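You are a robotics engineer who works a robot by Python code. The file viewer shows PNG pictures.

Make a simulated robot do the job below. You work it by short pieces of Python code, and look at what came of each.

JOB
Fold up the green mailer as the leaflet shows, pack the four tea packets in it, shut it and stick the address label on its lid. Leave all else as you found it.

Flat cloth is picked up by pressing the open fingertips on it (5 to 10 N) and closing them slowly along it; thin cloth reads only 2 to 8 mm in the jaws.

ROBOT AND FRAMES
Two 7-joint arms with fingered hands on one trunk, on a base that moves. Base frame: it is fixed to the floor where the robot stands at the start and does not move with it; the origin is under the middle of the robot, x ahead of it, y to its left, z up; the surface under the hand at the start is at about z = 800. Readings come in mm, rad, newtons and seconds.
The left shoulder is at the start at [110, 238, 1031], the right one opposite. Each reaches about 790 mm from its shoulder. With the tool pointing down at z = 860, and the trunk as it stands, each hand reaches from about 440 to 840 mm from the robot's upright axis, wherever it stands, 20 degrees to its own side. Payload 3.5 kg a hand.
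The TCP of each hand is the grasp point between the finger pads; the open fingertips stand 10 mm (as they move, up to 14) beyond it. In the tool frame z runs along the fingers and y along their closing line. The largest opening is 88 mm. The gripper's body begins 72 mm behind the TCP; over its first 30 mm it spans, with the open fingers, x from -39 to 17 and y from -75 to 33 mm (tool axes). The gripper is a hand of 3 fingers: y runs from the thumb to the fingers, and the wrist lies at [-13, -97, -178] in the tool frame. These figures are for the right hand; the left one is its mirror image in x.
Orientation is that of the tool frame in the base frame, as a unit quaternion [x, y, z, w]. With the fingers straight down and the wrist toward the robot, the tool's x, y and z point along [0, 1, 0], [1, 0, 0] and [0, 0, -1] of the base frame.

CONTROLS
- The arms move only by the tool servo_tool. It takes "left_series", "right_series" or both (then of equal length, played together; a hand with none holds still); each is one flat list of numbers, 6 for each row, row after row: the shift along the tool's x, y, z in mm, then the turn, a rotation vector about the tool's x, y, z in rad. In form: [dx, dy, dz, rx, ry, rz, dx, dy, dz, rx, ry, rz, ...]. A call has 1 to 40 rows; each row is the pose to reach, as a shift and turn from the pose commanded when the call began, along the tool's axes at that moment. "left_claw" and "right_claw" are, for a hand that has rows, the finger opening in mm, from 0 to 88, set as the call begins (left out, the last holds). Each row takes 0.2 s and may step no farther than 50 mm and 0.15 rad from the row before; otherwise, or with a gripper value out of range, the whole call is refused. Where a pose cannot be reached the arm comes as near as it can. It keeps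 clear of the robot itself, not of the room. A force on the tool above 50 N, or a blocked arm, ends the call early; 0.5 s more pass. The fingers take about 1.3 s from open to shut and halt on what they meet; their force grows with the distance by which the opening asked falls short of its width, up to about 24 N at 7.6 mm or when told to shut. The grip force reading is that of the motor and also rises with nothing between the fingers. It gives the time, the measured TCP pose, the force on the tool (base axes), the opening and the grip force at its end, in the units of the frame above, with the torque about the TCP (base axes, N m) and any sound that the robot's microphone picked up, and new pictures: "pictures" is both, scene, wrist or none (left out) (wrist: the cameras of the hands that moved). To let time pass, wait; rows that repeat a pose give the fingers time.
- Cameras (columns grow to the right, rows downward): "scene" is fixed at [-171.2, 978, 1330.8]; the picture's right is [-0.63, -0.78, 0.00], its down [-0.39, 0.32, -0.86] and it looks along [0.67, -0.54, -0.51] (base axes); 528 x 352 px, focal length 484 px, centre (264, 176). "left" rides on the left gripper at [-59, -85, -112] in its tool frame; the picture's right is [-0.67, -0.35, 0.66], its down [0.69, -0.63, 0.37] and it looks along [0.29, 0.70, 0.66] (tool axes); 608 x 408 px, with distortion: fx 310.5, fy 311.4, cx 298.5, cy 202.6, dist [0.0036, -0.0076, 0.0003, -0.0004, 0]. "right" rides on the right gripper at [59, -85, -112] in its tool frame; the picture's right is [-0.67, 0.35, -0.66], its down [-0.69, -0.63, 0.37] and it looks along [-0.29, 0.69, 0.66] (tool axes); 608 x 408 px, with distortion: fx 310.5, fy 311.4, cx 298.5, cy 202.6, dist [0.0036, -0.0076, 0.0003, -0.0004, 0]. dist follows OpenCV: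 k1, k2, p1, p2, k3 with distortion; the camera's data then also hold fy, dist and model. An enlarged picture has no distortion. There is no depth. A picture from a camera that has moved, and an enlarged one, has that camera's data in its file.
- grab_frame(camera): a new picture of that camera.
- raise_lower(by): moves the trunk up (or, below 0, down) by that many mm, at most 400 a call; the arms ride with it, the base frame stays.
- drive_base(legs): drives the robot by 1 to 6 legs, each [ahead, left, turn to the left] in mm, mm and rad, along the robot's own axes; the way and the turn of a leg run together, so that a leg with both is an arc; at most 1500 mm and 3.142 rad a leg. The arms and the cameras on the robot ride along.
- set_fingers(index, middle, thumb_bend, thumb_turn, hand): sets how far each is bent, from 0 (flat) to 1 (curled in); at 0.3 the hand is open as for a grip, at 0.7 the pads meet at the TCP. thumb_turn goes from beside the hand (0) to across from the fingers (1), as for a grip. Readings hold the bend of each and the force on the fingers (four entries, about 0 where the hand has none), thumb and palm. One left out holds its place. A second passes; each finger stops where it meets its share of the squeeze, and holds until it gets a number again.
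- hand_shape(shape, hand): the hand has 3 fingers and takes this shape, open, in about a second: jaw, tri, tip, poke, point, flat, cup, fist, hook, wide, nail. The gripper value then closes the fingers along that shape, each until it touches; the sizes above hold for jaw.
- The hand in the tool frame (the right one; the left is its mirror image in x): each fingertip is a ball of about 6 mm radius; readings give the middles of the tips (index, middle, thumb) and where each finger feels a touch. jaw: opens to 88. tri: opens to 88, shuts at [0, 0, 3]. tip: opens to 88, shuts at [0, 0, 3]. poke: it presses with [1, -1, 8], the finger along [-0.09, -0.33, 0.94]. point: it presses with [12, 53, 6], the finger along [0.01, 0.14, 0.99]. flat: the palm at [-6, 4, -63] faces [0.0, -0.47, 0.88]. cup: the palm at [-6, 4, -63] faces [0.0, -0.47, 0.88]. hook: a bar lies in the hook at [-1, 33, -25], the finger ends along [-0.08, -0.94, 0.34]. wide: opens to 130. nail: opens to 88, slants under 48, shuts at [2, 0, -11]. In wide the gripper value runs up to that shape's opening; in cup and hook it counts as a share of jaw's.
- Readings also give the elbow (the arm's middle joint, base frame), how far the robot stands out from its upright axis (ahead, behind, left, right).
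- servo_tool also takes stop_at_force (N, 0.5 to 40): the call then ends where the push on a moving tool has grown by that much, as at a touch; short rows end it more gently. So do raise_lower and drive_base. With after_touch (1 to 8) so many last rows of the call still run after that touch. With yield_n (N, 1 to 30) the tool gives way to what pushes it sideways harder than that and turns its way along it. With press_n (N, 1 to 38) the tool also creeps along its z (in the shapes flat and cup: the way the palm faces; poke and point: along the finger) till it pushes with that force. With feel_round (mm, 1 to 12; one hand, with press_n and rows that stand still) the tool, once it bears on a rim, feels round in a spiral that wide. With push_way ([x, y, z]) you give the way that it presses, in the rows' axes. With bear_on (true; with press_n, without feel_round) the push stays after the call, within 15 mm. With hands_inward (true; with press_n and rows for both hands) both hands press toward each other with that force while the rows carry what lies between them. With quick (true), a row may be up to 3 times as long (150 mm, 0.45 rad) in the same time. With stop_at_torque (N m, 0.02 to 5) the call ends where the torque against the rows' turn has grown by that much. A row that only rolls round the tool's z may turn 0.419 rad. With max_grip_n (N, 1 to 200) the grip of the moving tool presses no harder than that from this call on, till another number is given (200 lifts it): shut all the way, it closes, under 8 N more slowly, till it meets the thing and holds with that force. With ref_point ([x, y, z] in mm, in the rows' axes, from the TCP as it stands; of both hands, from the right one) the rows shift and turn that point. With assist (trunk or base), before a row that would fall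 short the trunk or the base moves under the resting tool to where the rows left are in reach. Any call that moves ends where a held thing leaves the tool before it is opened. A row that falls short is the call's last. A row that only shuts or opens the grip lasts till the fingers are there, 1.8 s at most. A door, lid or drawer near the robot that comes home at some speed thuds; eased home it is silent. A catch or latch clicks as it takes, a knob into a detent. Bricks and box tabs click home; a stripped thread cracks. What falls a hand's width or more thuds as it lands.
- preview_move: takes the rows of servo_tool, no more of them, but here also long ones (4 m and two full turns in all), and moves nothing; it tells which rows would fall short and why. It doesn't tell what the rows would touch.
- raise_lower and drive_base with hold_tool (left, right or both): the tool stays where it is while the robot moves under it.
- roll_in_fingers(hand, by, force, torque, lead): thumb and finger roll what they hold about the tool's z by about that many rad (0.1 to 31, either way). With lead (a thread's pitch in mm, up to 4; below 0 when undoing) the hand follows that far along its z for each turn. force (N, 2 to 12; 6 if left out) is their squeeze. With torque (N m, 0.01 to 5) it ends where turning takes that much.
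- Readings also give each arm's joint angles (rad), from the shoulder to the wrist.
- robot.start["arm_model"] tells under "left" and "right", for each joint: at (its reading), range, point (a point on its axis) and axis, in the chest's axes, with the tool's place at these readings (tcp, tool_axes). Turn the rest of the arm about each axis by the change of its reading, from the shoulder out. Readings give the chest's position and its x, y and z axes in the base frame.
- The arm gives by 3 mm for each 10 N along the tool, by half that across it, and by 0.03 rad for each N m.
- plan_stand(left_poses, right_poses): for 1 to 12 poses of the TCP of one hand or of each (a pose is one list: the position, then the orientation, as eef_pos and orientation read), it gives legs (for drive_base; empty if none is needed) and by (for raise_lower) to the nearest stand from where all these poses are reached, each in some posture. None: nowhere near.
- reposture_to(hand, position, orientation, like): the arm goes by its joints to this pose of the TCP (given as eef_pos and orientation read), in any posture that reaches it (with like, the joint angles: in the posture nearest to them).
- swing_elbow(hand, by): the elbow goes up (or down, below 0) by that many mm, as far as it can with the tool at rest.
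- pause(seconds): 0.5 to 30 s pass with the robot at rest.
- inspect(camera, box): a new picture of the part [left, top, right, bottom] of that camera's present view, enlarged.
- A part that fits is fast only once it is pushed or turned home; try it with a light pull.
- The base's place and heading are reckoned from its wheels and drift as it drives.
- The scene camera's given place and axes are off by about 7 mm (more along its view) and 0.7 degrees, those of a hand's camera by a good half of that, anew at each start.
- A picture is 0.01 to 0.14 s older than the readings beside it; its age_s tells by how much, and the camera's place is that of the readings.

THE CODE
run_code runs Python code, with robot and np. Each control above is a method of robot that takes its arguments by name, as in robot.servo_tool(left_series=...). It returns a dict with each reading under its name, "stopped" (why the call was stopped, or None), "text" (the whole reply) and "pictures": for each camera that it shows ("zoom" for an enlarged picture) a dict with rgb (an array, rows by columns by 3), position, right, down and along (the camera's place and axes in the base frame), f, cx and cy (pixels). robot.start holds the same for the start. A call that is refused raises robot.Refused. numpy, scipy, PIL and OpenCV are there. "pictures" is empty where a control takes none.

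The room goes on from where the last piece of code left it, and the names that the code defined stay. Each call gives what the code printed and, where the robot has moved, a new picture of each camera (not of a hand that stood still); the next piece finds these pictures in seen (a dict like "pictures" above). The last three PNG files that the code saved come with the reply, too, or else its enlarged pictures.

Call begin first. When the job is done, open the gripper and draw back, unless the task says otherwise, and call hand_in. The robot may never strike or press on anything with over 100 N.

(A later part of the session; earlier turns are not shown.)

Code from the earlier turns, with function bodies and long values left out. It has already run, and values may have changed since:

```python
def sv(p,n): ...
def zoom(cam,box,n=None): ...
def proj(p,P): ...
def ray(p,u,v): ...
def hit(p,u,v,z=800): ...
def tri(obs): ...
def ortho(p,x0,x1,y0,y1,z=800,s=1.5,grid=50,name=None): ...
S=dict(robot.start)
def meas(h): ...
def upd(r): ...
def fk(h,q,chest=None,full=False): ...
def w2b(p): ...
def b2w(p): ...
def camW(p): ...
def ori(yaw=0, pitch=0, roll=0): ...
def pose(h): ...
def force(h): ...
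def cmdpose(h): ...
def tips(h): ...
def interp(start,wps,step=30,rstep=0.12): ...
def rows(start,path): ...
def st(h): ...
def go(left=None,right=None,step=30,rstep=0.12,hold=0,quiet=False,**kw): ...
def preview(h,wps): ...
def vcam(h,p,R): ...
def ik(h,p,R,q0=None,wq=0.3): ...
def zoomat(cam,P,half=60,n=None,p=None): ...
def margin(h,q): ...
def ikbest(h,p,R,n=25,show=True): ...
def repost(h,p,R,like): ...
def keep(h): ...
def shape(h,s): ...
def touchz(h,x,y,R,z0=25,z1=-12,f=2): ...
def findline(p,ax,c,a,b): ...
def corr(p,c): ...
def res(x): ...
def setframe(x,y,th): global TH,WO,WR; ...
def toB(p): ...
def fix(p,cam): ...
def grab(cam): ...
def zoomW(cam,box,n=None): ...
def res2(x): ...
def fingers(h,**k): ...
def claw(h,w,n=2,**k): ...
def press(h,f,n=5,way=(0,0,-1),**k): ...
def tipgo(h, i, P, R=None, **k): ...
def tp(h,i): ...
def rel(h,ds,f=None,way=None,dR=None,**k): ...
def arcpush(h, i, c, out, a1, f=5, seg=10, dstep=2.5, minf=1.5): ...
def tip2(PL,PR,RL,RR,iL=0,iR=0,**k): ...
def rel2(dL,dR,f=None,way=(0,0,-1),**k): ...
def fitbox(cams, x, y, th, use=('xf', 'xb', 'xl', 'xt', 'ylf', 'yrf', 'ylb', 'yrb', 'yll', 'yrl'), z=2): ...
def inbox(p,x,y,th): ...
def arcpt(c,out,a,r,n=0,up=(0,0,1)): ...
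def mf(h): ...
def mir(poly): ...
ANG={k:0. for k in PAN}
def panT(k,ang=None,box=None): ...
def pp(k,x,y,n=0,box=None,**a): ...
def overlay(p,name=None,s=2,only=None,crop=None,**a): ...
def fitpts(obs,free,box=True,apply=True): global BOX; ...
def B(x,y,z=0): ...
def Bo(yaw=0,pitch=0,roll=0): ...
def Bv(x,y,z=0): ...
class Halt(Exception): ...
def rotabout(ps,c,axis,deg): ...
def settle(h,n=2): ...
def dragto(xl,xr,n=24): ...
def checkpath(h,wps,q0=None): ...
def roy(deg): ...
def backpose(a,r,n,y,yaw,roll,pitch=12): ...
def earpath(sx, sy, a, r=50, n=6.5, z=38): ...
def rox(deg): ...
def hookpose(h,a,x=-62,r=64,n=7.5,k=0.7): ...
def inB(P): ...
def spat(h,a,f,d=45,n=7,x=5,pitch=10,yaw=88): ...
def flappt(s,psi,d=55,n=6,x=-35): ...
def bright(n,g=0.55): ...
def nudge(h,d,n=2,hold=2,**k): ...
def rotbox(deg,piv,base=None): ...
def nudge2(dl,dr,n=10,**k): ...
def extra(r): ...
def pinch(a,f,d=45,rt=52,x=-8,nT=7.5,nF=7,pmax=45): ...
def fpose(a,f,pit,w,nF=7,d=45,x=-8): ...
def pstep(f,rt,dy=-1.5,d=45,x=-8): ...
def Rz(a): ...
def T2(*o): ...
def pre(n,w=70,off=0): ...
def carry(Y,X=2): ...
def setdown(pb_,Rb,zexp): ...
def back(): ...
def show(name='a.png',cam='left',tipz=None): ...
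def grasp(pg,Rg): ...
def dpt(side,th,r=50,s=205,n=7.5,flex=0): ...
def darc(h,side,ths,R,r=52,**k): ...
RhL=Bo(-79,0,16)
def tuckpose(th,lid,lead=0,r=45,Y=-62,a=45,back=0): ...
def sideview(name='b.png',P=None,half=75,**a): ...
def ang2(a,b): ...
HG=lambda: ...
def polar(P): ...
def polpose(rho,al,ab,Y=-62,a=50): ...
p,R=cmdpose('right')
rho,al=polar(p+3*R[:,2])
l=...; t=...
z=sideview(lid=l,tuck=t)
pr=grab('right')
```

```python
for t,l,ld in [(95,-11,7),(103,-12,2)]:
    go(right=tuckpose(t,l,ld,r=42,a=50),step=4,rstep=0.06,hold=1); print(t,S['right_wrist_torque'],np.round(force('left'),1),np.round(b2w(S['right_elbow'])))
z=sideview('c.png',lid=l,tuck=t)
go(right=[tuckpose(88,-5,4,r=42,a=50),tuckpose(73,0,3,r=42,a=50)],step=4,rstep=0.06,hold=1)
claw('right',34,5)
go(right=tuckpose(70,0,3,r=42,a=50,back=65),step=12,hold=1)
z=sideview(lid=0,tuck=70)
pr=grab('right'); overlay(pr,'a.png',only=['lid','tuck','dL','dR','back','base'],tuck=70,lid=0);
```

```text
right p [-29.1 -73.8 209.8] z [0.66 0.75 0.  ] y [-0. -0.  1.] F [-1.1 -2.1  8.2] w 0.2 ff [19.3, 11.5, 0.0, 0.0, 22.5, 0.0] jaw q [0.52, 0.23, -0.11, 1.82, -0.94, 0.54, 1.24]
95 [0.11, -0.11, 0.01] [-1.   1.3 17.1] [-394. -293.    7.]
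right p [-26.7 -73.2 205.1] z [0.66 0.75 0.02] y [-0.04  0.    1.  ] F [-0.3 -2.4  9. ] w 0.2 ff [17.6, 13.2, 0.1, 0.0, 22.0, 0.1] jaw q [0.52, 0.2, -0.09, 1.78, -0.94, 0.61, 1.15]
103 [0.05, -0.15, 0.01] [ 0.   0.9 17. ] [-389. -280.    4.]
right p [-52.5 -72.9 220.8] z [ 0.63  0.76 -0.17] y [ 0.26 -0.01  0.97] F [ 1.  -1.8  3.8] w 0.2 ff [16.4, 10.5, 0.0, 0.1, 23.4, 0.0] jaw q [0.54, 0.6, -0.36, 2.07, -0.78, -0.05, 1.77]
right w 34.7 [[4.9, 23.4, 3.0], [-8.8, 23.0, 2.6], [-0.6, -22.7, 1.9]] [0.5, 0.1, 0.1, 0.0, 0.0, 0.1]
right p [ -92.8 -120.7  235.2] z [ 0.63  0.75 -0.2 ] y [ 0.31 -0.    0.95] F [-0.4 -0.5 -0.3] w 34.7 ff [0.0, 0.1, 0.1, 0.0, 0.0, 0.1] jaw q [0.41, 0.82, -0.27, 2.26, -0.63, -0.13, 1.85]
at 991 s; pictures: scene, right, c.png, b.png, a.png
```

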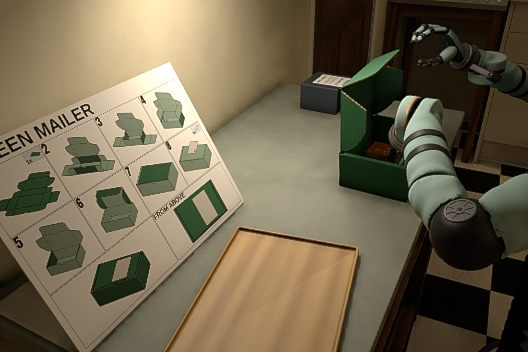

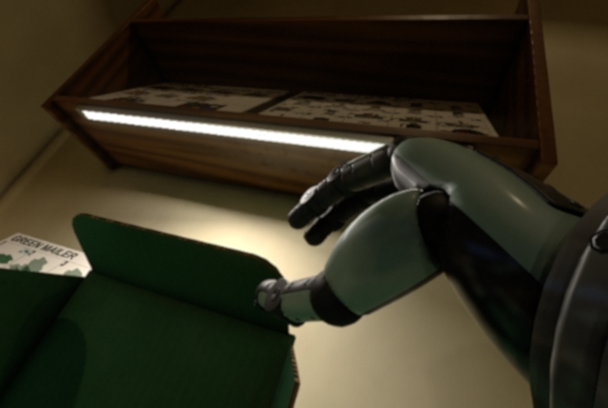

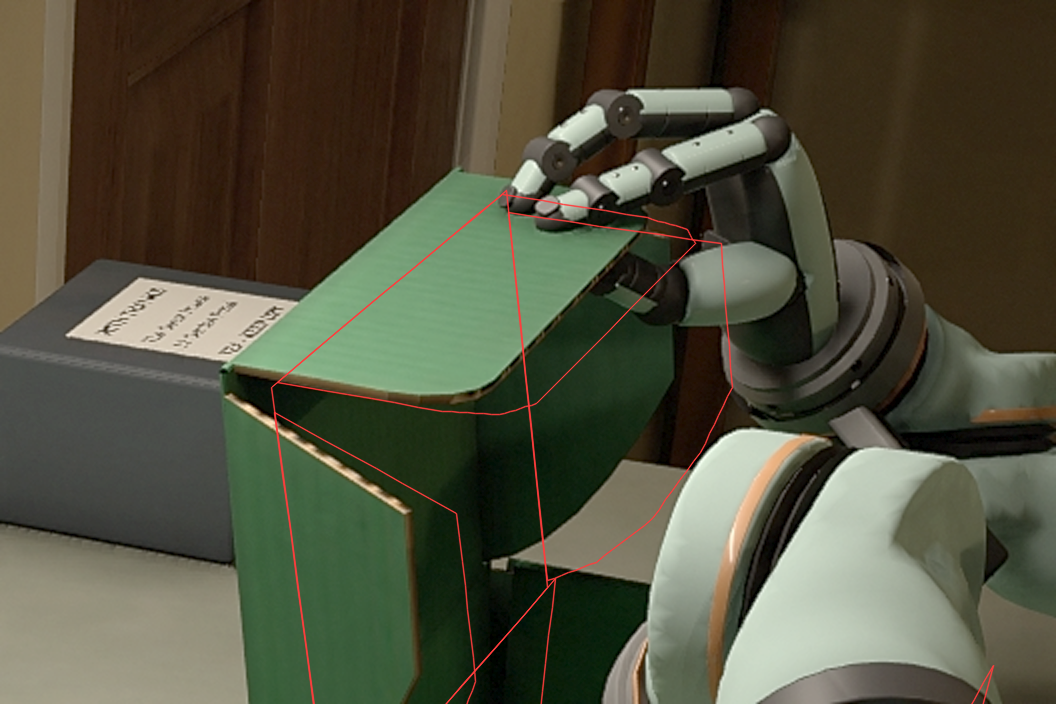

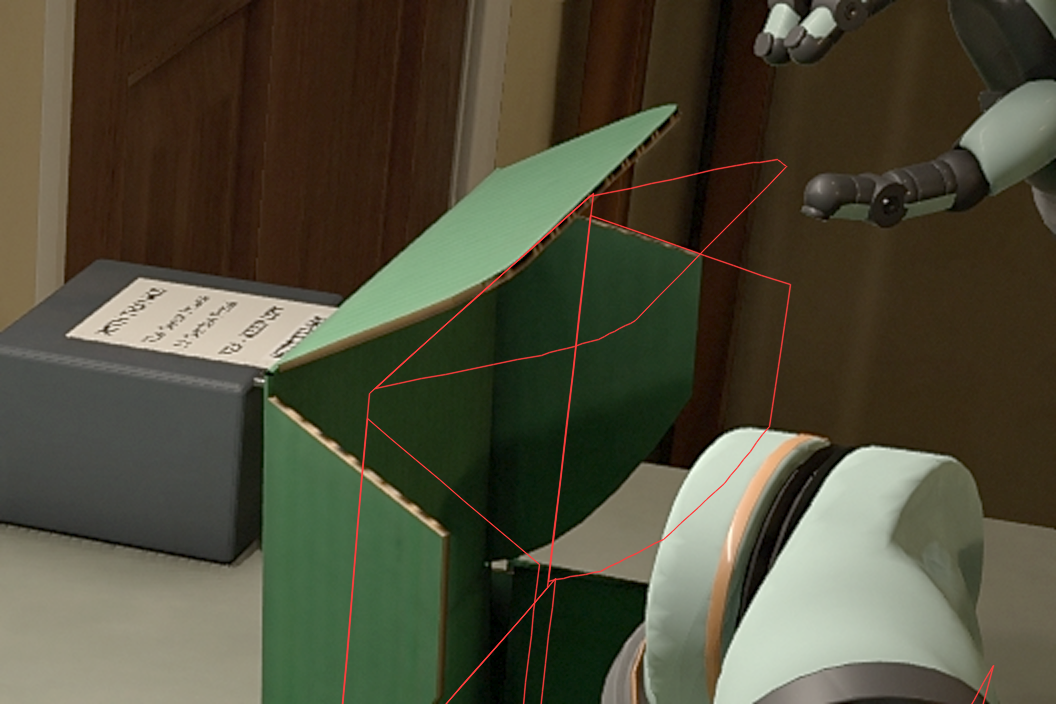

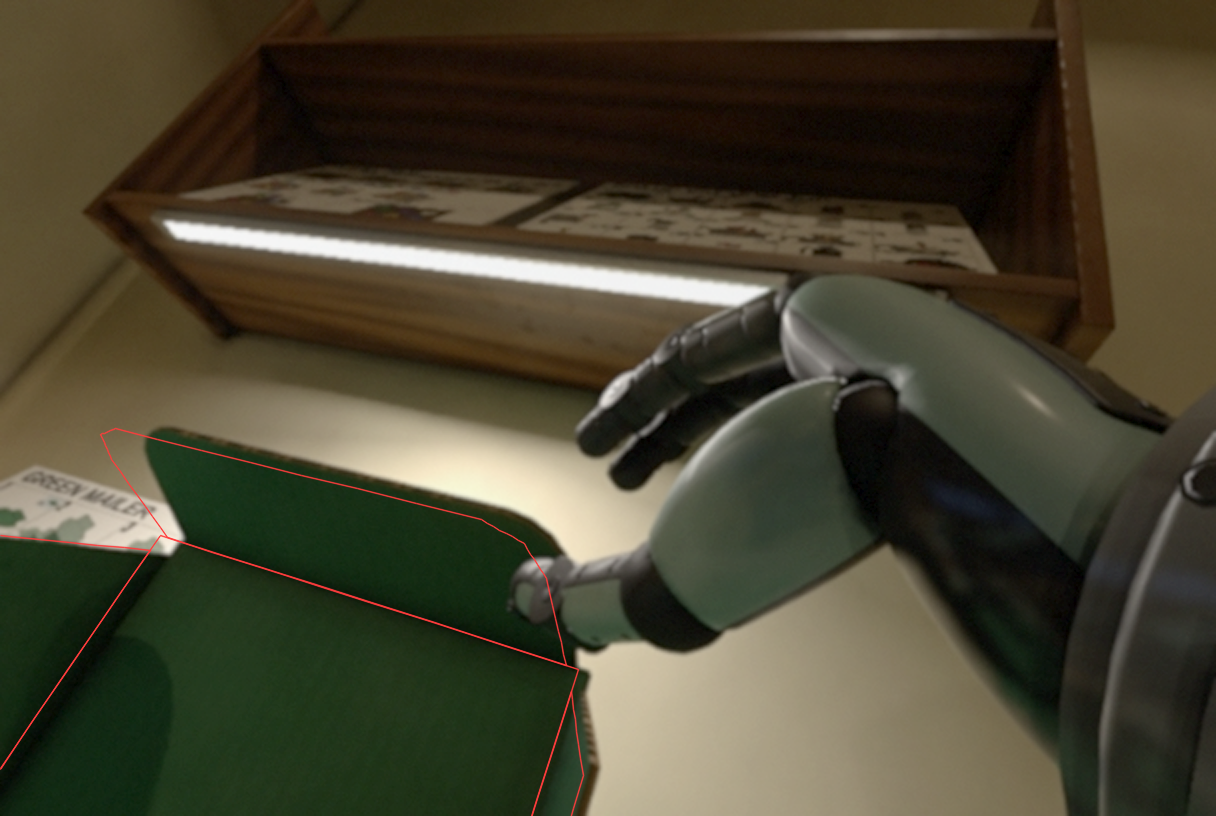

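```python
ANG.update(lid=-6,tuck=64)
p,R=pose('left')
go(left=(p+[0,0,4],R),step=2,hold=1,left_claw=66)
go(left=[(B(-15,41,50),RhL),(B(-25,45,100),RhL),(B(-50,60,128),RhL),(B(-60,200,160),Bo(-65,0,0))],step=15)
wp=[(B(-30,-190,220),Bo(45,45,0)),(B(-50,-210,170),Bo(65,0,0))]
checkpath('right',wp)
go(right=wp,step=25,rstep=0.1)
pl=grab('left'); overlay(pl,'a.png'); pr=grab('right'); overlay(pr,'b.png');
```

```text
left p [-94.9  34.8  12.9] z [ 0.27  0.05 -0.96] y [ 0.17 -0.98  0.  ] F [-0.4 -0.3  1.8] w 64.6 ff [1.8, 0.0, 0.0, 0.1, 0.1, 0.0] jaw q [1.07, 0.8, -0.92, 1.96, 1.35, -1.23, 0.12]
left p [-136.9  193.5  160.6] z [ 0.  0. -1.] y [ 0.4  -0.92  0.  ] F [-0.4  0.9 -0.2] w 67.0 ff [0.1, 0.0, 0.0, 0.1, 0.0, 0.1] jaw q [1.07, 1.43, -0.6, 2.12, 2.16, -1.31, 0.14]
[-115. -197.  220.] e 0.0 m 0.16 [ 0.51  1.74 -0.36  2.35 -0.31 -0.13  2.01]
[-135. -216.  170.] e 0.0 m 0.02 [-0.3   2.55  0.34  1.99 -0.23  0.61  1.81]
right p [-135.8 -218.   170.5] z [ 0. -0. -1.] y [ 0.44  0.9  -0.  ] F [ 0.4 -0.7 -0.1] w 34.7 ff [0.1, 0.0, 0.0, 0.0, 0.0, 0.1] jaw q [1.03, 1.45, -0.53, 2.11, 2.19, -1.34, 0.15]
at 1003 s; pictures: scene, right, left, a.png, b.png
```

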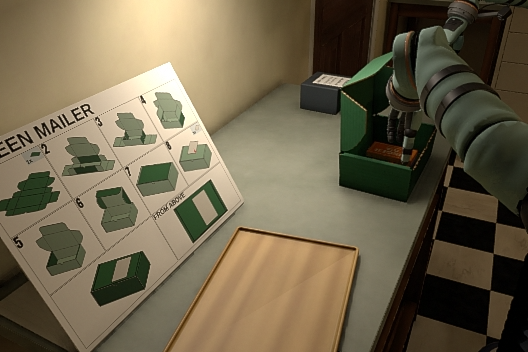

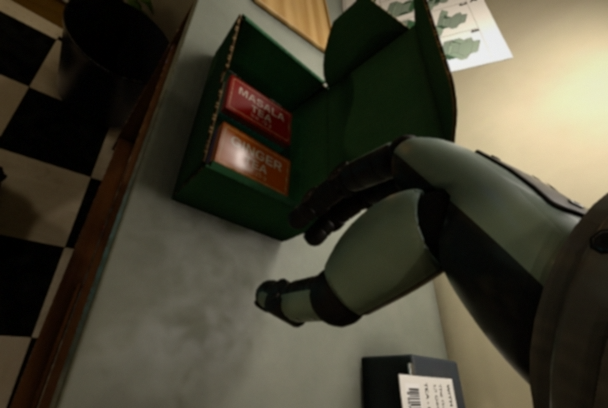

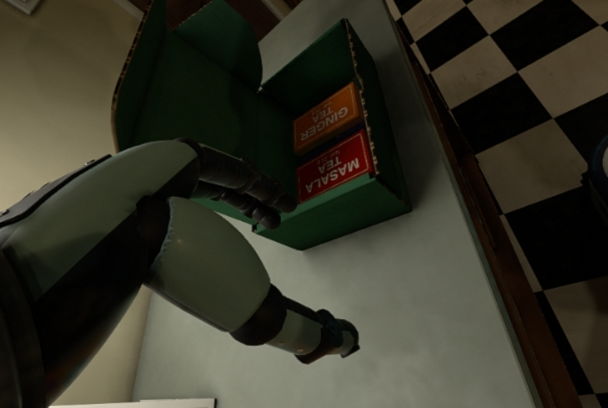

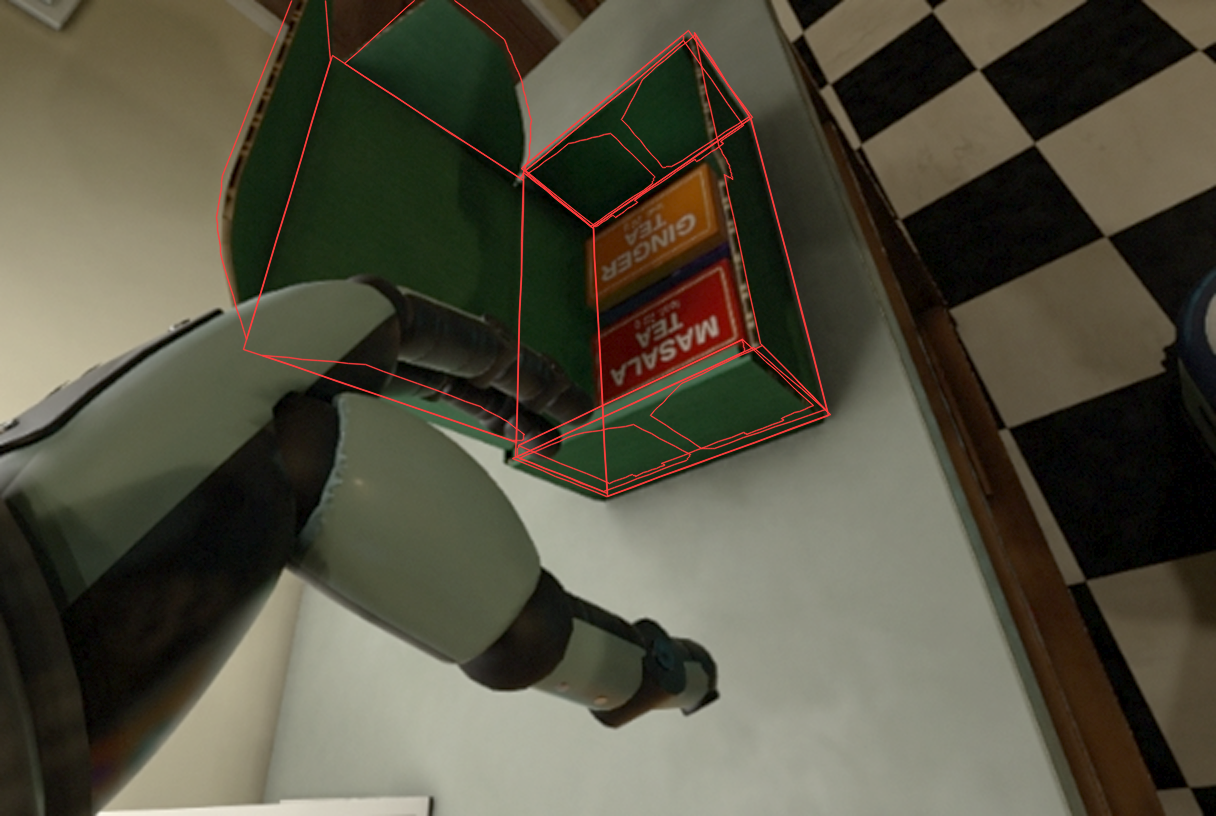

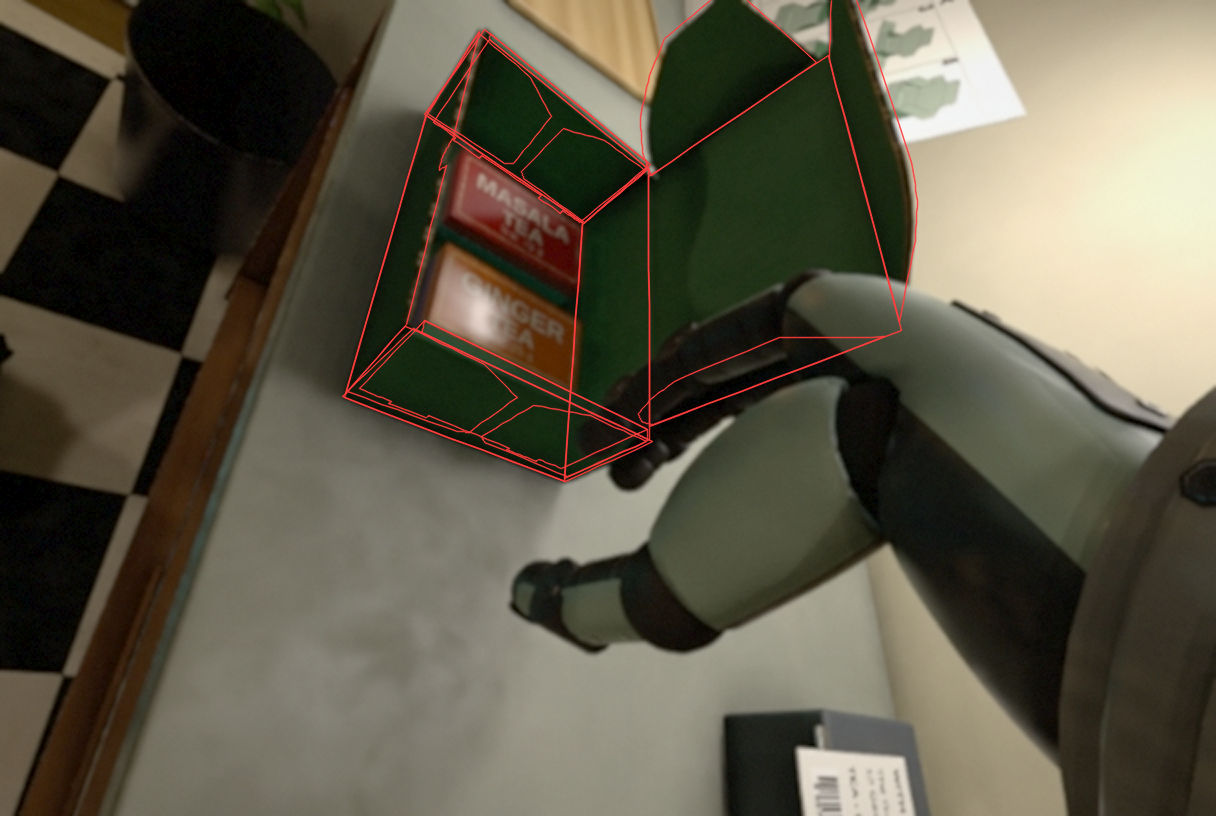

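```python
fitpts([(pl,2,'base',-69,112,824,419),(pl,2,'base',69,112,603,499),(pl,2,'base',-69,-112,747,117),(pl,2,'dR',200,-165.5,500,45),(pl,2,'lid',275.2,-101.5,330,55),
 (pr,2,'base',-69,-112,342,397),(pr,2,'base',69,-112,563,481),(pr,2,'base',-69,112,425,114),(pr,2,'dL',200,165.5,668,42),(pr,2,'lid',275.2,101.5,831,58)],['lid','dL','dR'])
def flatR(h,e,g=30):
    e,g=np.radians([e,g]); s=1 if h=='right' else -1
    f=np.array([np.cos(g)*np.cos(e),s*np.sin(g),-np.cos(g)*np.sin(e)]); n=np.array([0,s,0.])-f*f[1]*s; n/=np.linalg.norm(n)
    f=Bv(*f); n=Bv(*n); y=0.882*f-0.471*n; z=0.471*f+0.882*n
    return np.c_[np.cross(y,z),y,z]
FO={'right':np.array([-9,89,-16.]),'left':np.array([9,89,-16.])}
def fp(h,th,lid,e=55,g=30,r=27,s=248,n=7.3,dY=0,dX=0):
    sd='L' if h=='left' else 'R'; sg=1 if h=='left' else -1
    P=pp('d'+sd,s,sg*(101.5+r),-n,**{'d'+sd:th,'lid':lid})+Bv(dX,sg*dY,0); R=flatR(h,e,g); return P-R@FO[h],R
for h in ('right','left'):
    path=[fp(h,60,-6,dY=50),fp(h,60,-6),fp(h,92,-6),fp(h,92,20),fp(h,92,45,e=62),fp(h,92,68,e=70)]
    checkpath(h,path)
    print([np.round(p+R@np.array([-13 if h=='right' else 13,-97,-178])).tolist() for p,R in path])
```

```text
fit [-80.223, -7.223, -0.027, -6.789, 68.466, 75.51] res [0.5, -0.8, 0.7, -1.3, 1.5, 0.9, 1.8, -0.5, 0.1, 1.5, 1.4, -0.5, 0.5, 0.1, 1.7, 0.8, -0.5, -0.5, -0.2, 0.6]
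[ -65. -166.  260.] e 0.0 m 0.31 [ 1.25  1.53 -0.91  1.93  2.55 -0.76  1.85]
[ -64. -116.  260.] e 0.0 m 0.53 [ 1.38  1.44 -1.02  1.98  2.33 -0.66  2.05]
[ -71. -102.  261.] e 0.0 m 0.49 [ 1.41  1.43 -1.05  2.02  2.26 -0.63  2.13]
[-117. -101.  244.] e 0.0 m 0.30 [ 1.37  1.53 -1.09  2.21  2.13 -0.49  2.2 ]
[-140. -100.  214.] e 0.0 m 0.24 [ 1.34  1.55 -1.13  2.27  2.14 -0.48  2.24]
[-143. -100.  177.] e 0.0 m 0.28 [ 1.28  1.5  -1.16  2.24  2.21 -0.52  2.23]
[[-133.0, -345.0, 327.0], [-131.0, -295.0, 327.0], [-139.0, -282.0, 328.0], [-185.0, -280.0, 311.0], [-199.0, -280.0, 289.0], [-192.0, -280.0, 258.0]]
[-57. 150. 260.] e 0.0 m 0.24 [ 1.3   1.49 -0.96  1.87  2.62 -0.82  1.79]
[-58. 101. 260.] e 0.0 m 0.43 [ 1.41  1.4  -1.05  1.92  2.43 -0.71  1.95]
[-66.  87. 261.] e 0.0 m 0.49 [ 1.44  1.4  -1.08  1.96  2.37 -0.66  2.01]
[-112.   88.  244.] e 0.0 m 0.35 [ 1.39  1.51 -1.11  2.16  2.27 -0.53  2.05]
[-135.   89.  214.] e 0.0 m 0.29 [ 1.36  1.53 -1.15  2.22  2.29 -0.53  2.09]
[-138.   89.  177.] e 0.0 m 0.33 [ 1.31  1.48 -1.19  2.18  2.34 -0.57  2.09]
[[-115.0, 333.0, 327.0], [-116.0, 283.0, 327.0], [-124.0, 270.0, 328.0], [-170.0, 271.0, 311.0], [-185.0, 272.0, 289.0], [-177.0, 271.0, 258.0]]
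at 1003 s; pictures: none, as the robot has not moved
```

```python
ANG.update(dL=64,dR=65)
go(left=fp('left',64,-6.5,dY=80),right=fp('right',64,-6.5,dY=80),step=25,rstep=0.1)
shape('left','flat'); shape('right','flat')
for h in ('left','right'): print(h,S[h+'_fingertips'])
go(left=fp('left',64,-6.5,dY=18),right=fp('right',64,-6.5,dY=18),step=12,hold=2)
for h in ('left','right'): print(h,np.round(inB(tips(h)),1).tolist())
pl=grab('left'); overlay(pl,'a.png',only=['lid','tuck','dL','dR','back','base']); pr=grab('right'); overlay(pr,'b.png',only=['lid','tuck','dL','dR','back','base'])
z=sideview('c.png',half=110)
```

```text
left p [-55.9 179.4 260.5] z [-0.04 -1.    0.02] y [ 0.57 -0.04 -0.82] F [ 0.1 -0.7 -0.9] w 67.0 ff [0.0, 0.1, 0.0, 0.0, 0.0, 0.0] jaw q [1.22, 1.55, -0.87, 1.85, 2.7, -0.89, 1.75]
right p [ -66.2 -195.6  259.5] z [0.01 1.   0.04] y [ 0.57  0.02 -0.82] F [ 0.3  0.3 -0.3] w 34.7 ff [0.1, 0.1, 0.0, 0.0, 0.1, 0.0] jaw q [1.16, 1.61, -0.84, 1.92, 2.68, -0.82, 1.75]
left flat [[-9.5, 76.9, -17.4], [9.5, 86.9, -13.6], [-39.9, 44.1, -37.6]] [0.05, 0.02, 0.33, 0.14]
right flat [[10.0, 78.7, -18.2], [-9.2, 87.1, -13.6], [39.0, 45.0, -38.4]] [0.02, 0.02, 0.33, 0.05]
left [[-10.1, 80.6, -19.7], [9.2, 89.4, -16.2], [-34.4, 47.3, -38.8]]
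right [[10.0, 78.7, -18.2], [-9.2, 87.1, -13.6], [39.0, 45.0, -38.4]]
left p [-58.9 117.3 259.3] z [-0.04 -1.    0.03] y [ 0.57 -0.05 -0.82] F [ 0.  -0.2 -0.9] w 0.0 ff [0.1, 0.0, 0.1, 0.0, 0.1, 0.0] flat q [1.35, 1.45, -0.96, 1.94, 2.46, -0.74, 1.95]
right p [ -64.4 -132.   259.2] z [0.01 1.   0.02] y [ 0.57  0.01 -0.82] F [ 0.1 -0.7  0.5] w 80.6 ff [0.1, 0.1, 0.0, 0.1, 0.0, 0.0] flat q [1.38, 1.51, -1.01, 2.0, 2.42, -0.68, 1.99]
left [[72.9, 142.1, 198.7], [62.1, 138.3, 180.5], [73.9, 162.4, 239.3]]
right [[73.0, -143.5, 198.3], [64.0, -138.1, 179.8], [74.5, -163.3, 238.1]]
at 1012 s; pictures: scene, right, left, a.png, b.png, c.png
```

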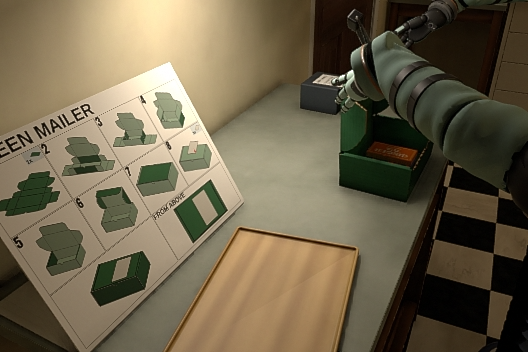

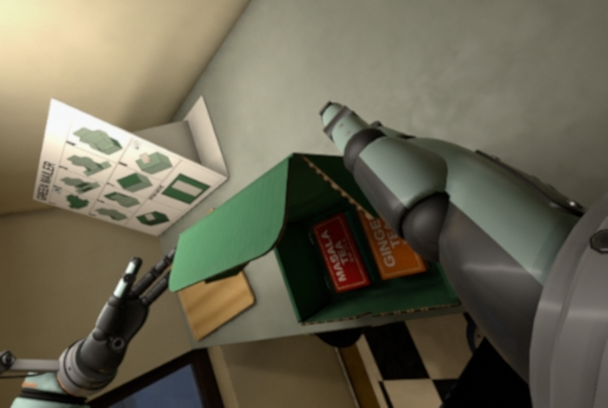

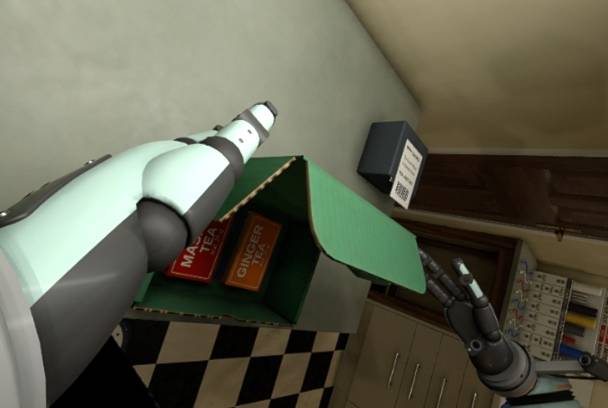

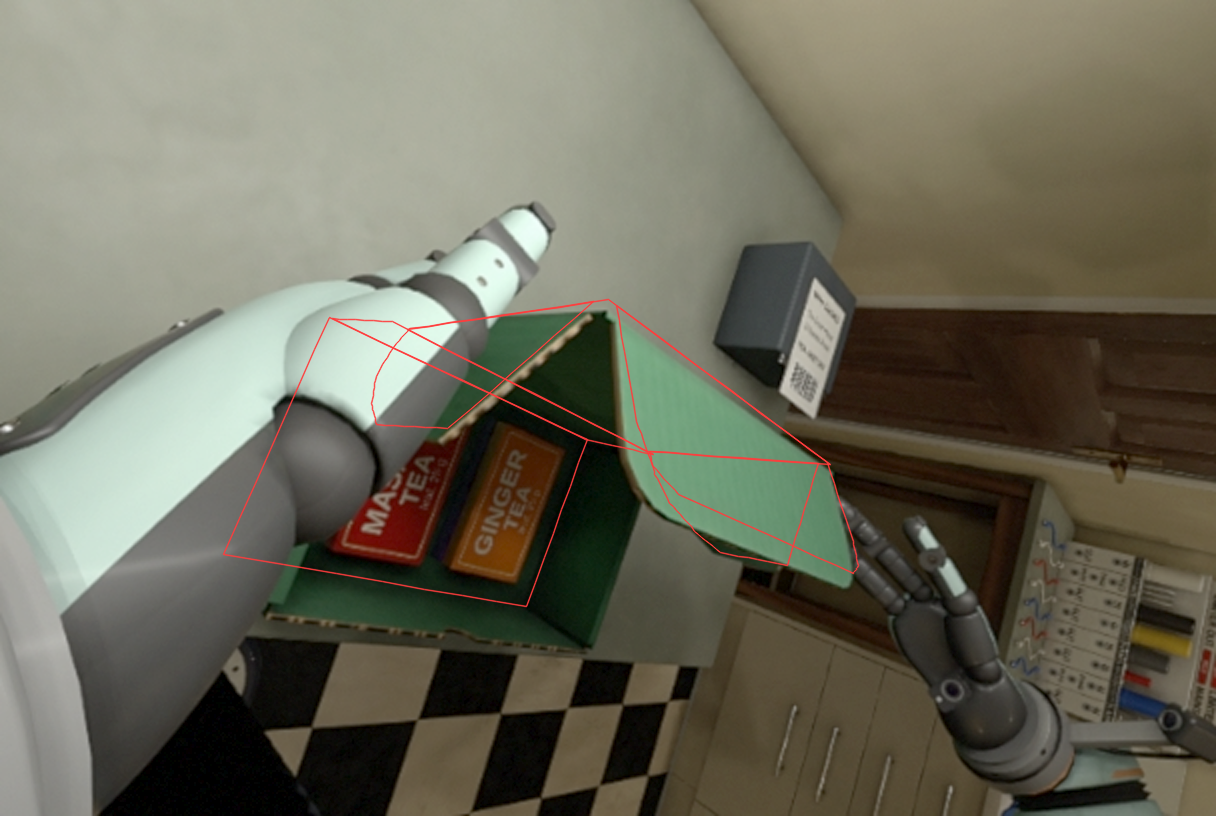

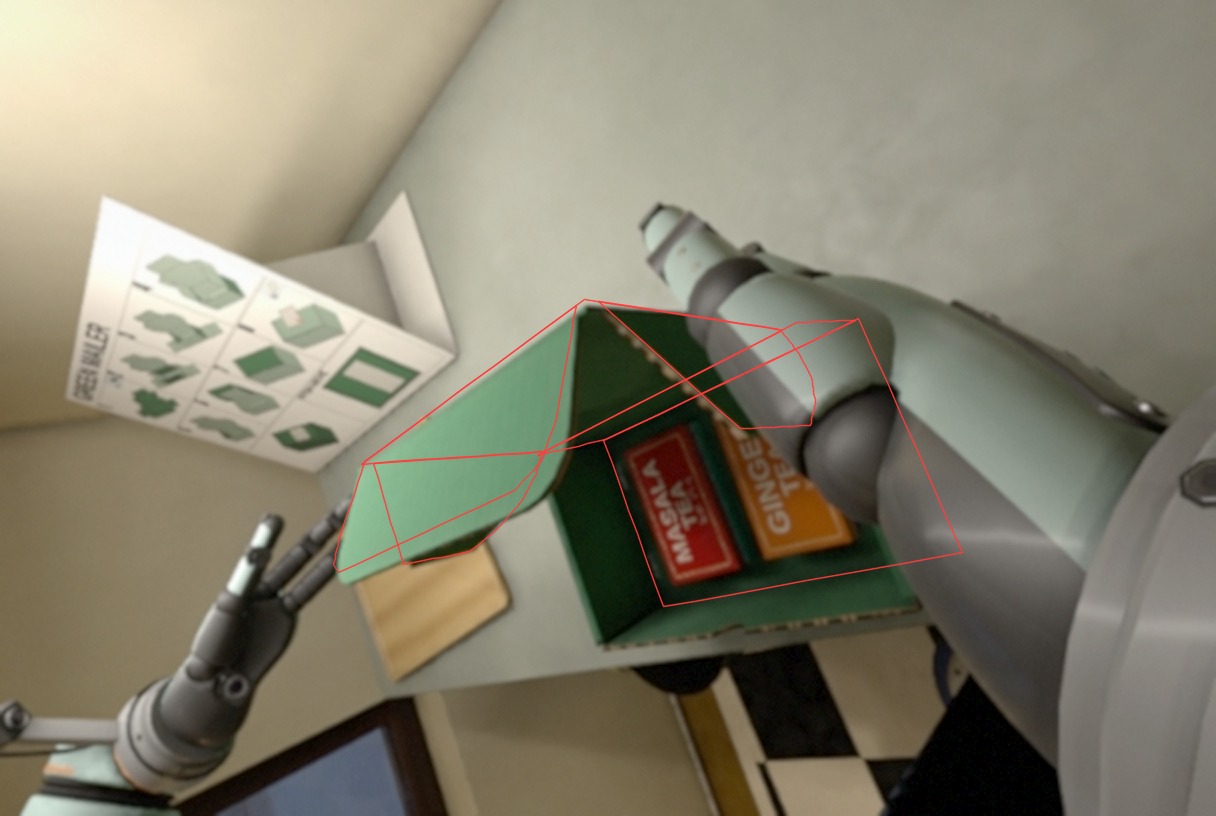

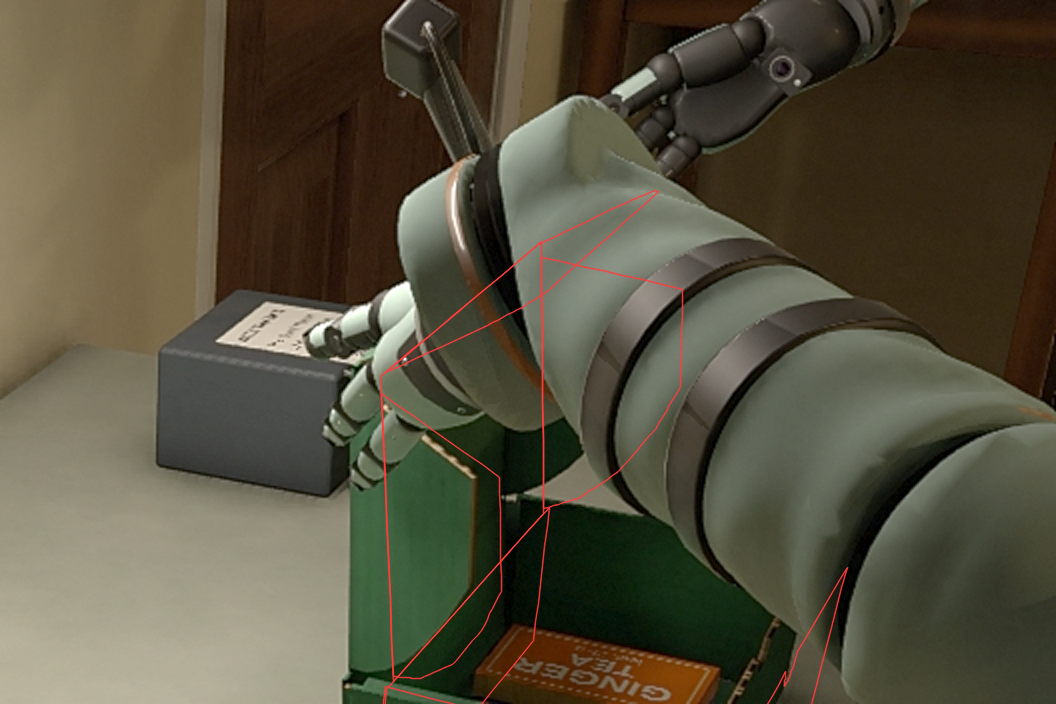

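```python
ANG.update(lid=-5,tuck=66)
def both(seq,step=4,hold=2,**k):
    go(left=[fp('left',*a,**kw) for a,kw in seq],right=[fp('right',*a,**kw) for a,kw in seq],step=step,rstep=0.05,hold=hold,quiet=True,**k)
    for h in ('left','right'): print(h,np.round(inB(tips(h)[1]),1),'F',np.round(force(h),1),S[h+'_finger forces'][:2],S[h+'_touch'][:2])
both([((64,-5),dict(dY=3)),((72,-5),{}),((84,-4),{}),((96,-3),{})],step=3)
def views(**a):
    global pl,pr
    pl=grab('left'); overlay(pl,'a.png',only=['lid','tuck','dL','dR','back','base','tL','tR'],**a); pr=grab('right'); overlay(pr,'b.png',only=['lid','tuck','dL','dR','back','base','tL','tR'],**a)
views(lid=-3,dL=92,dR=92)
```

```text
left [ 50.  108.2 182.1] F [ 0.3  1.9 -0.4] [0.1, 2.0] [None, [9.3, 90.6, -12.3]]
right [  48.6 -109.1  181.9] F [-0.4 -1.7 -0.9] [0.0, 2.0] [None, [-10.1, 88.8, -12.7]]
at 1016 s; pictures: scene, right, left, a.png, b.png
```

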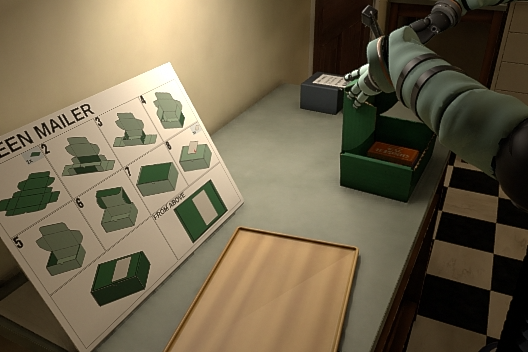

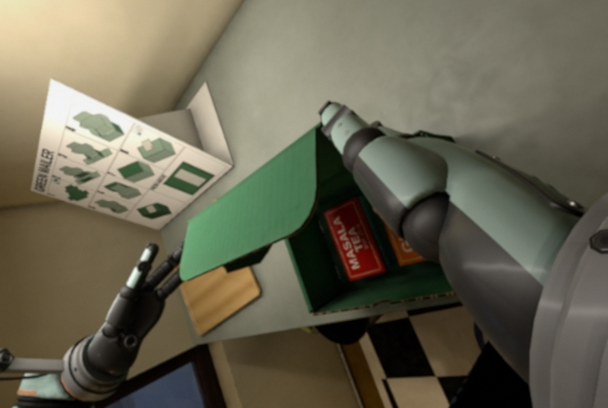

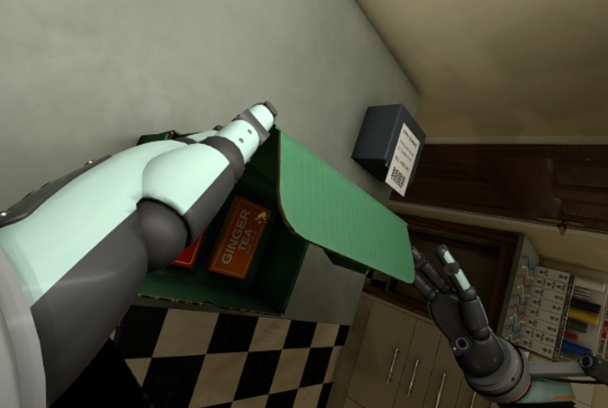

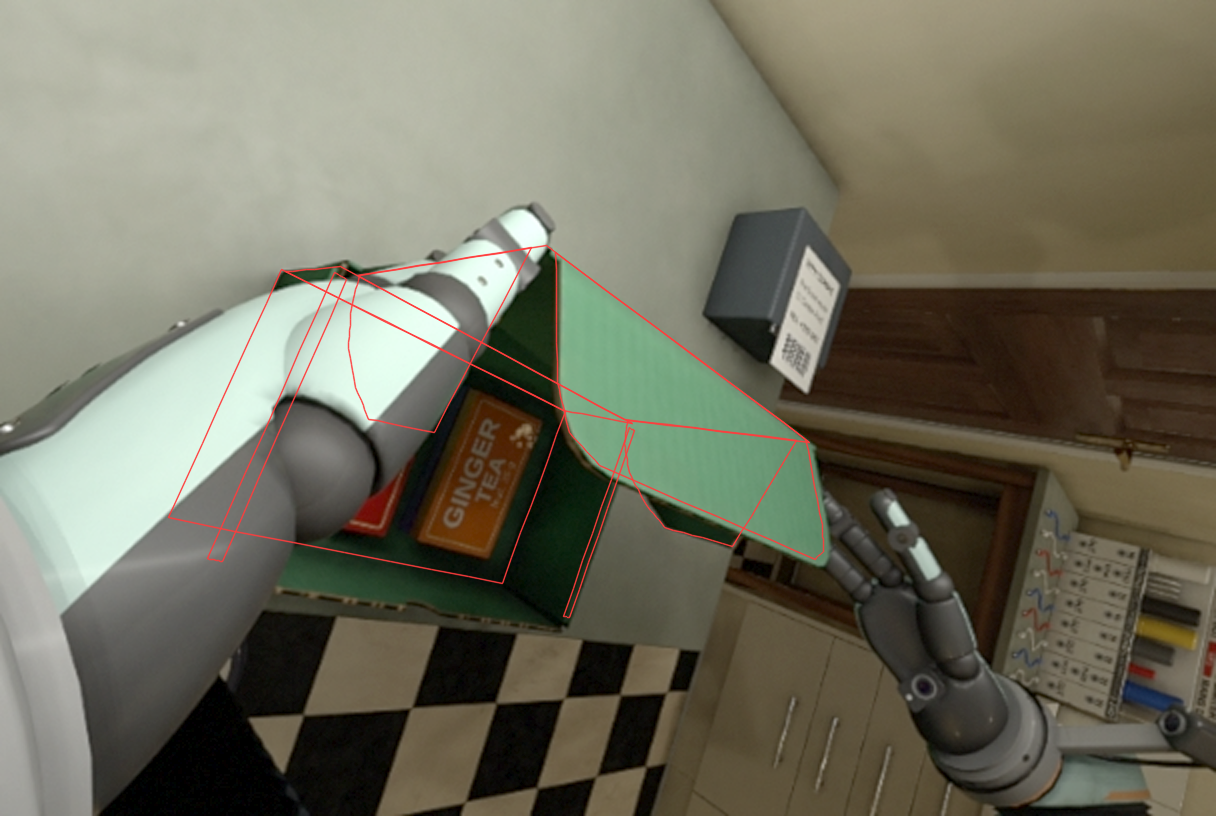

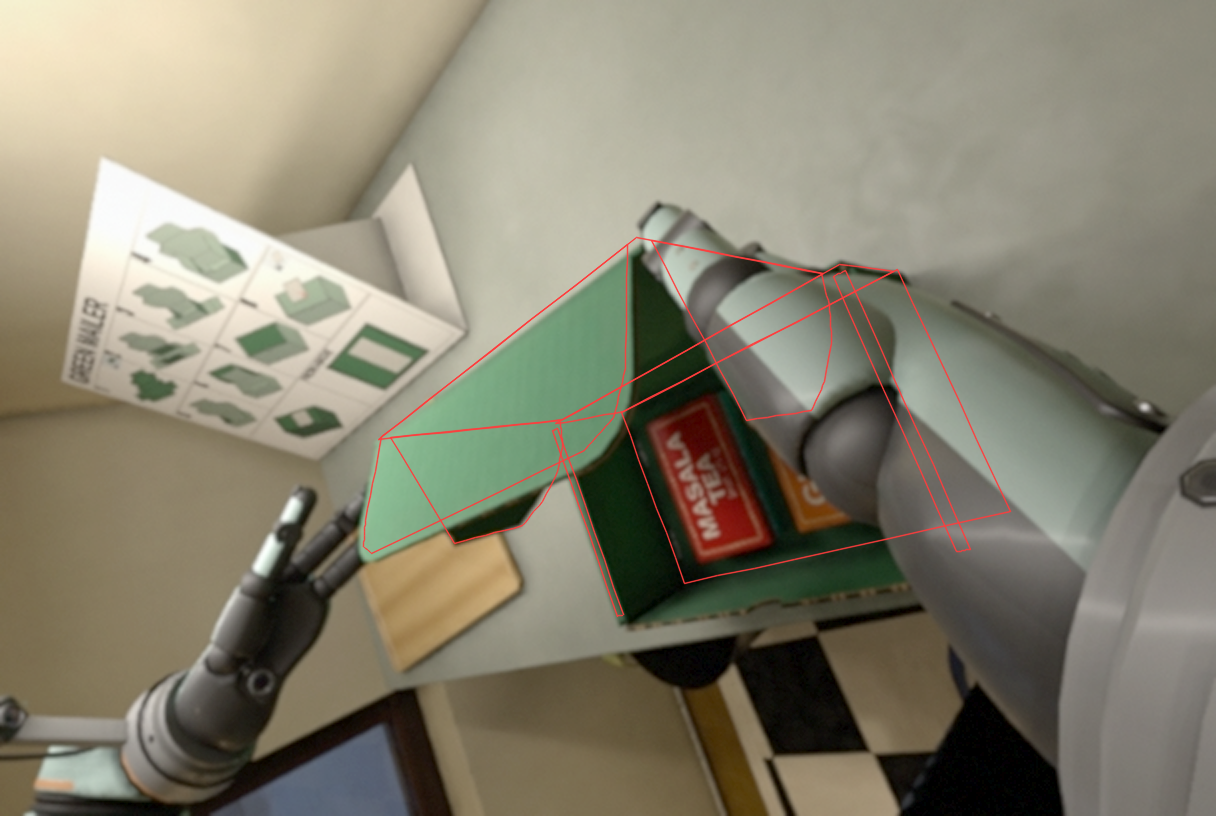

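```python
both([((96,-3),dict(dY=-2)),((96,4),dict(dY=-2)),((96,12),dict(dY=-2,e=57))],step=4)
views(lid=12,dL=93,dR=93)
z=zoomat('scene',B(30,100,100),60,'c.png'); bright('c.png')
```

```text
left [ 23.1 102.9 172. ] F [-1.   0.3  0. ] [0.0, 1.0] [None, [9.5, 88.6, -10.4]]
right [  22.3 -102.4  174.8] F [ 0.5 -2.7 -0.7] [0.0, 1.5] [None, [-7.9, 88.4, -11.2]]
at 1021 s; pictures: scene, right, left, a.png, b.png, c.png
```

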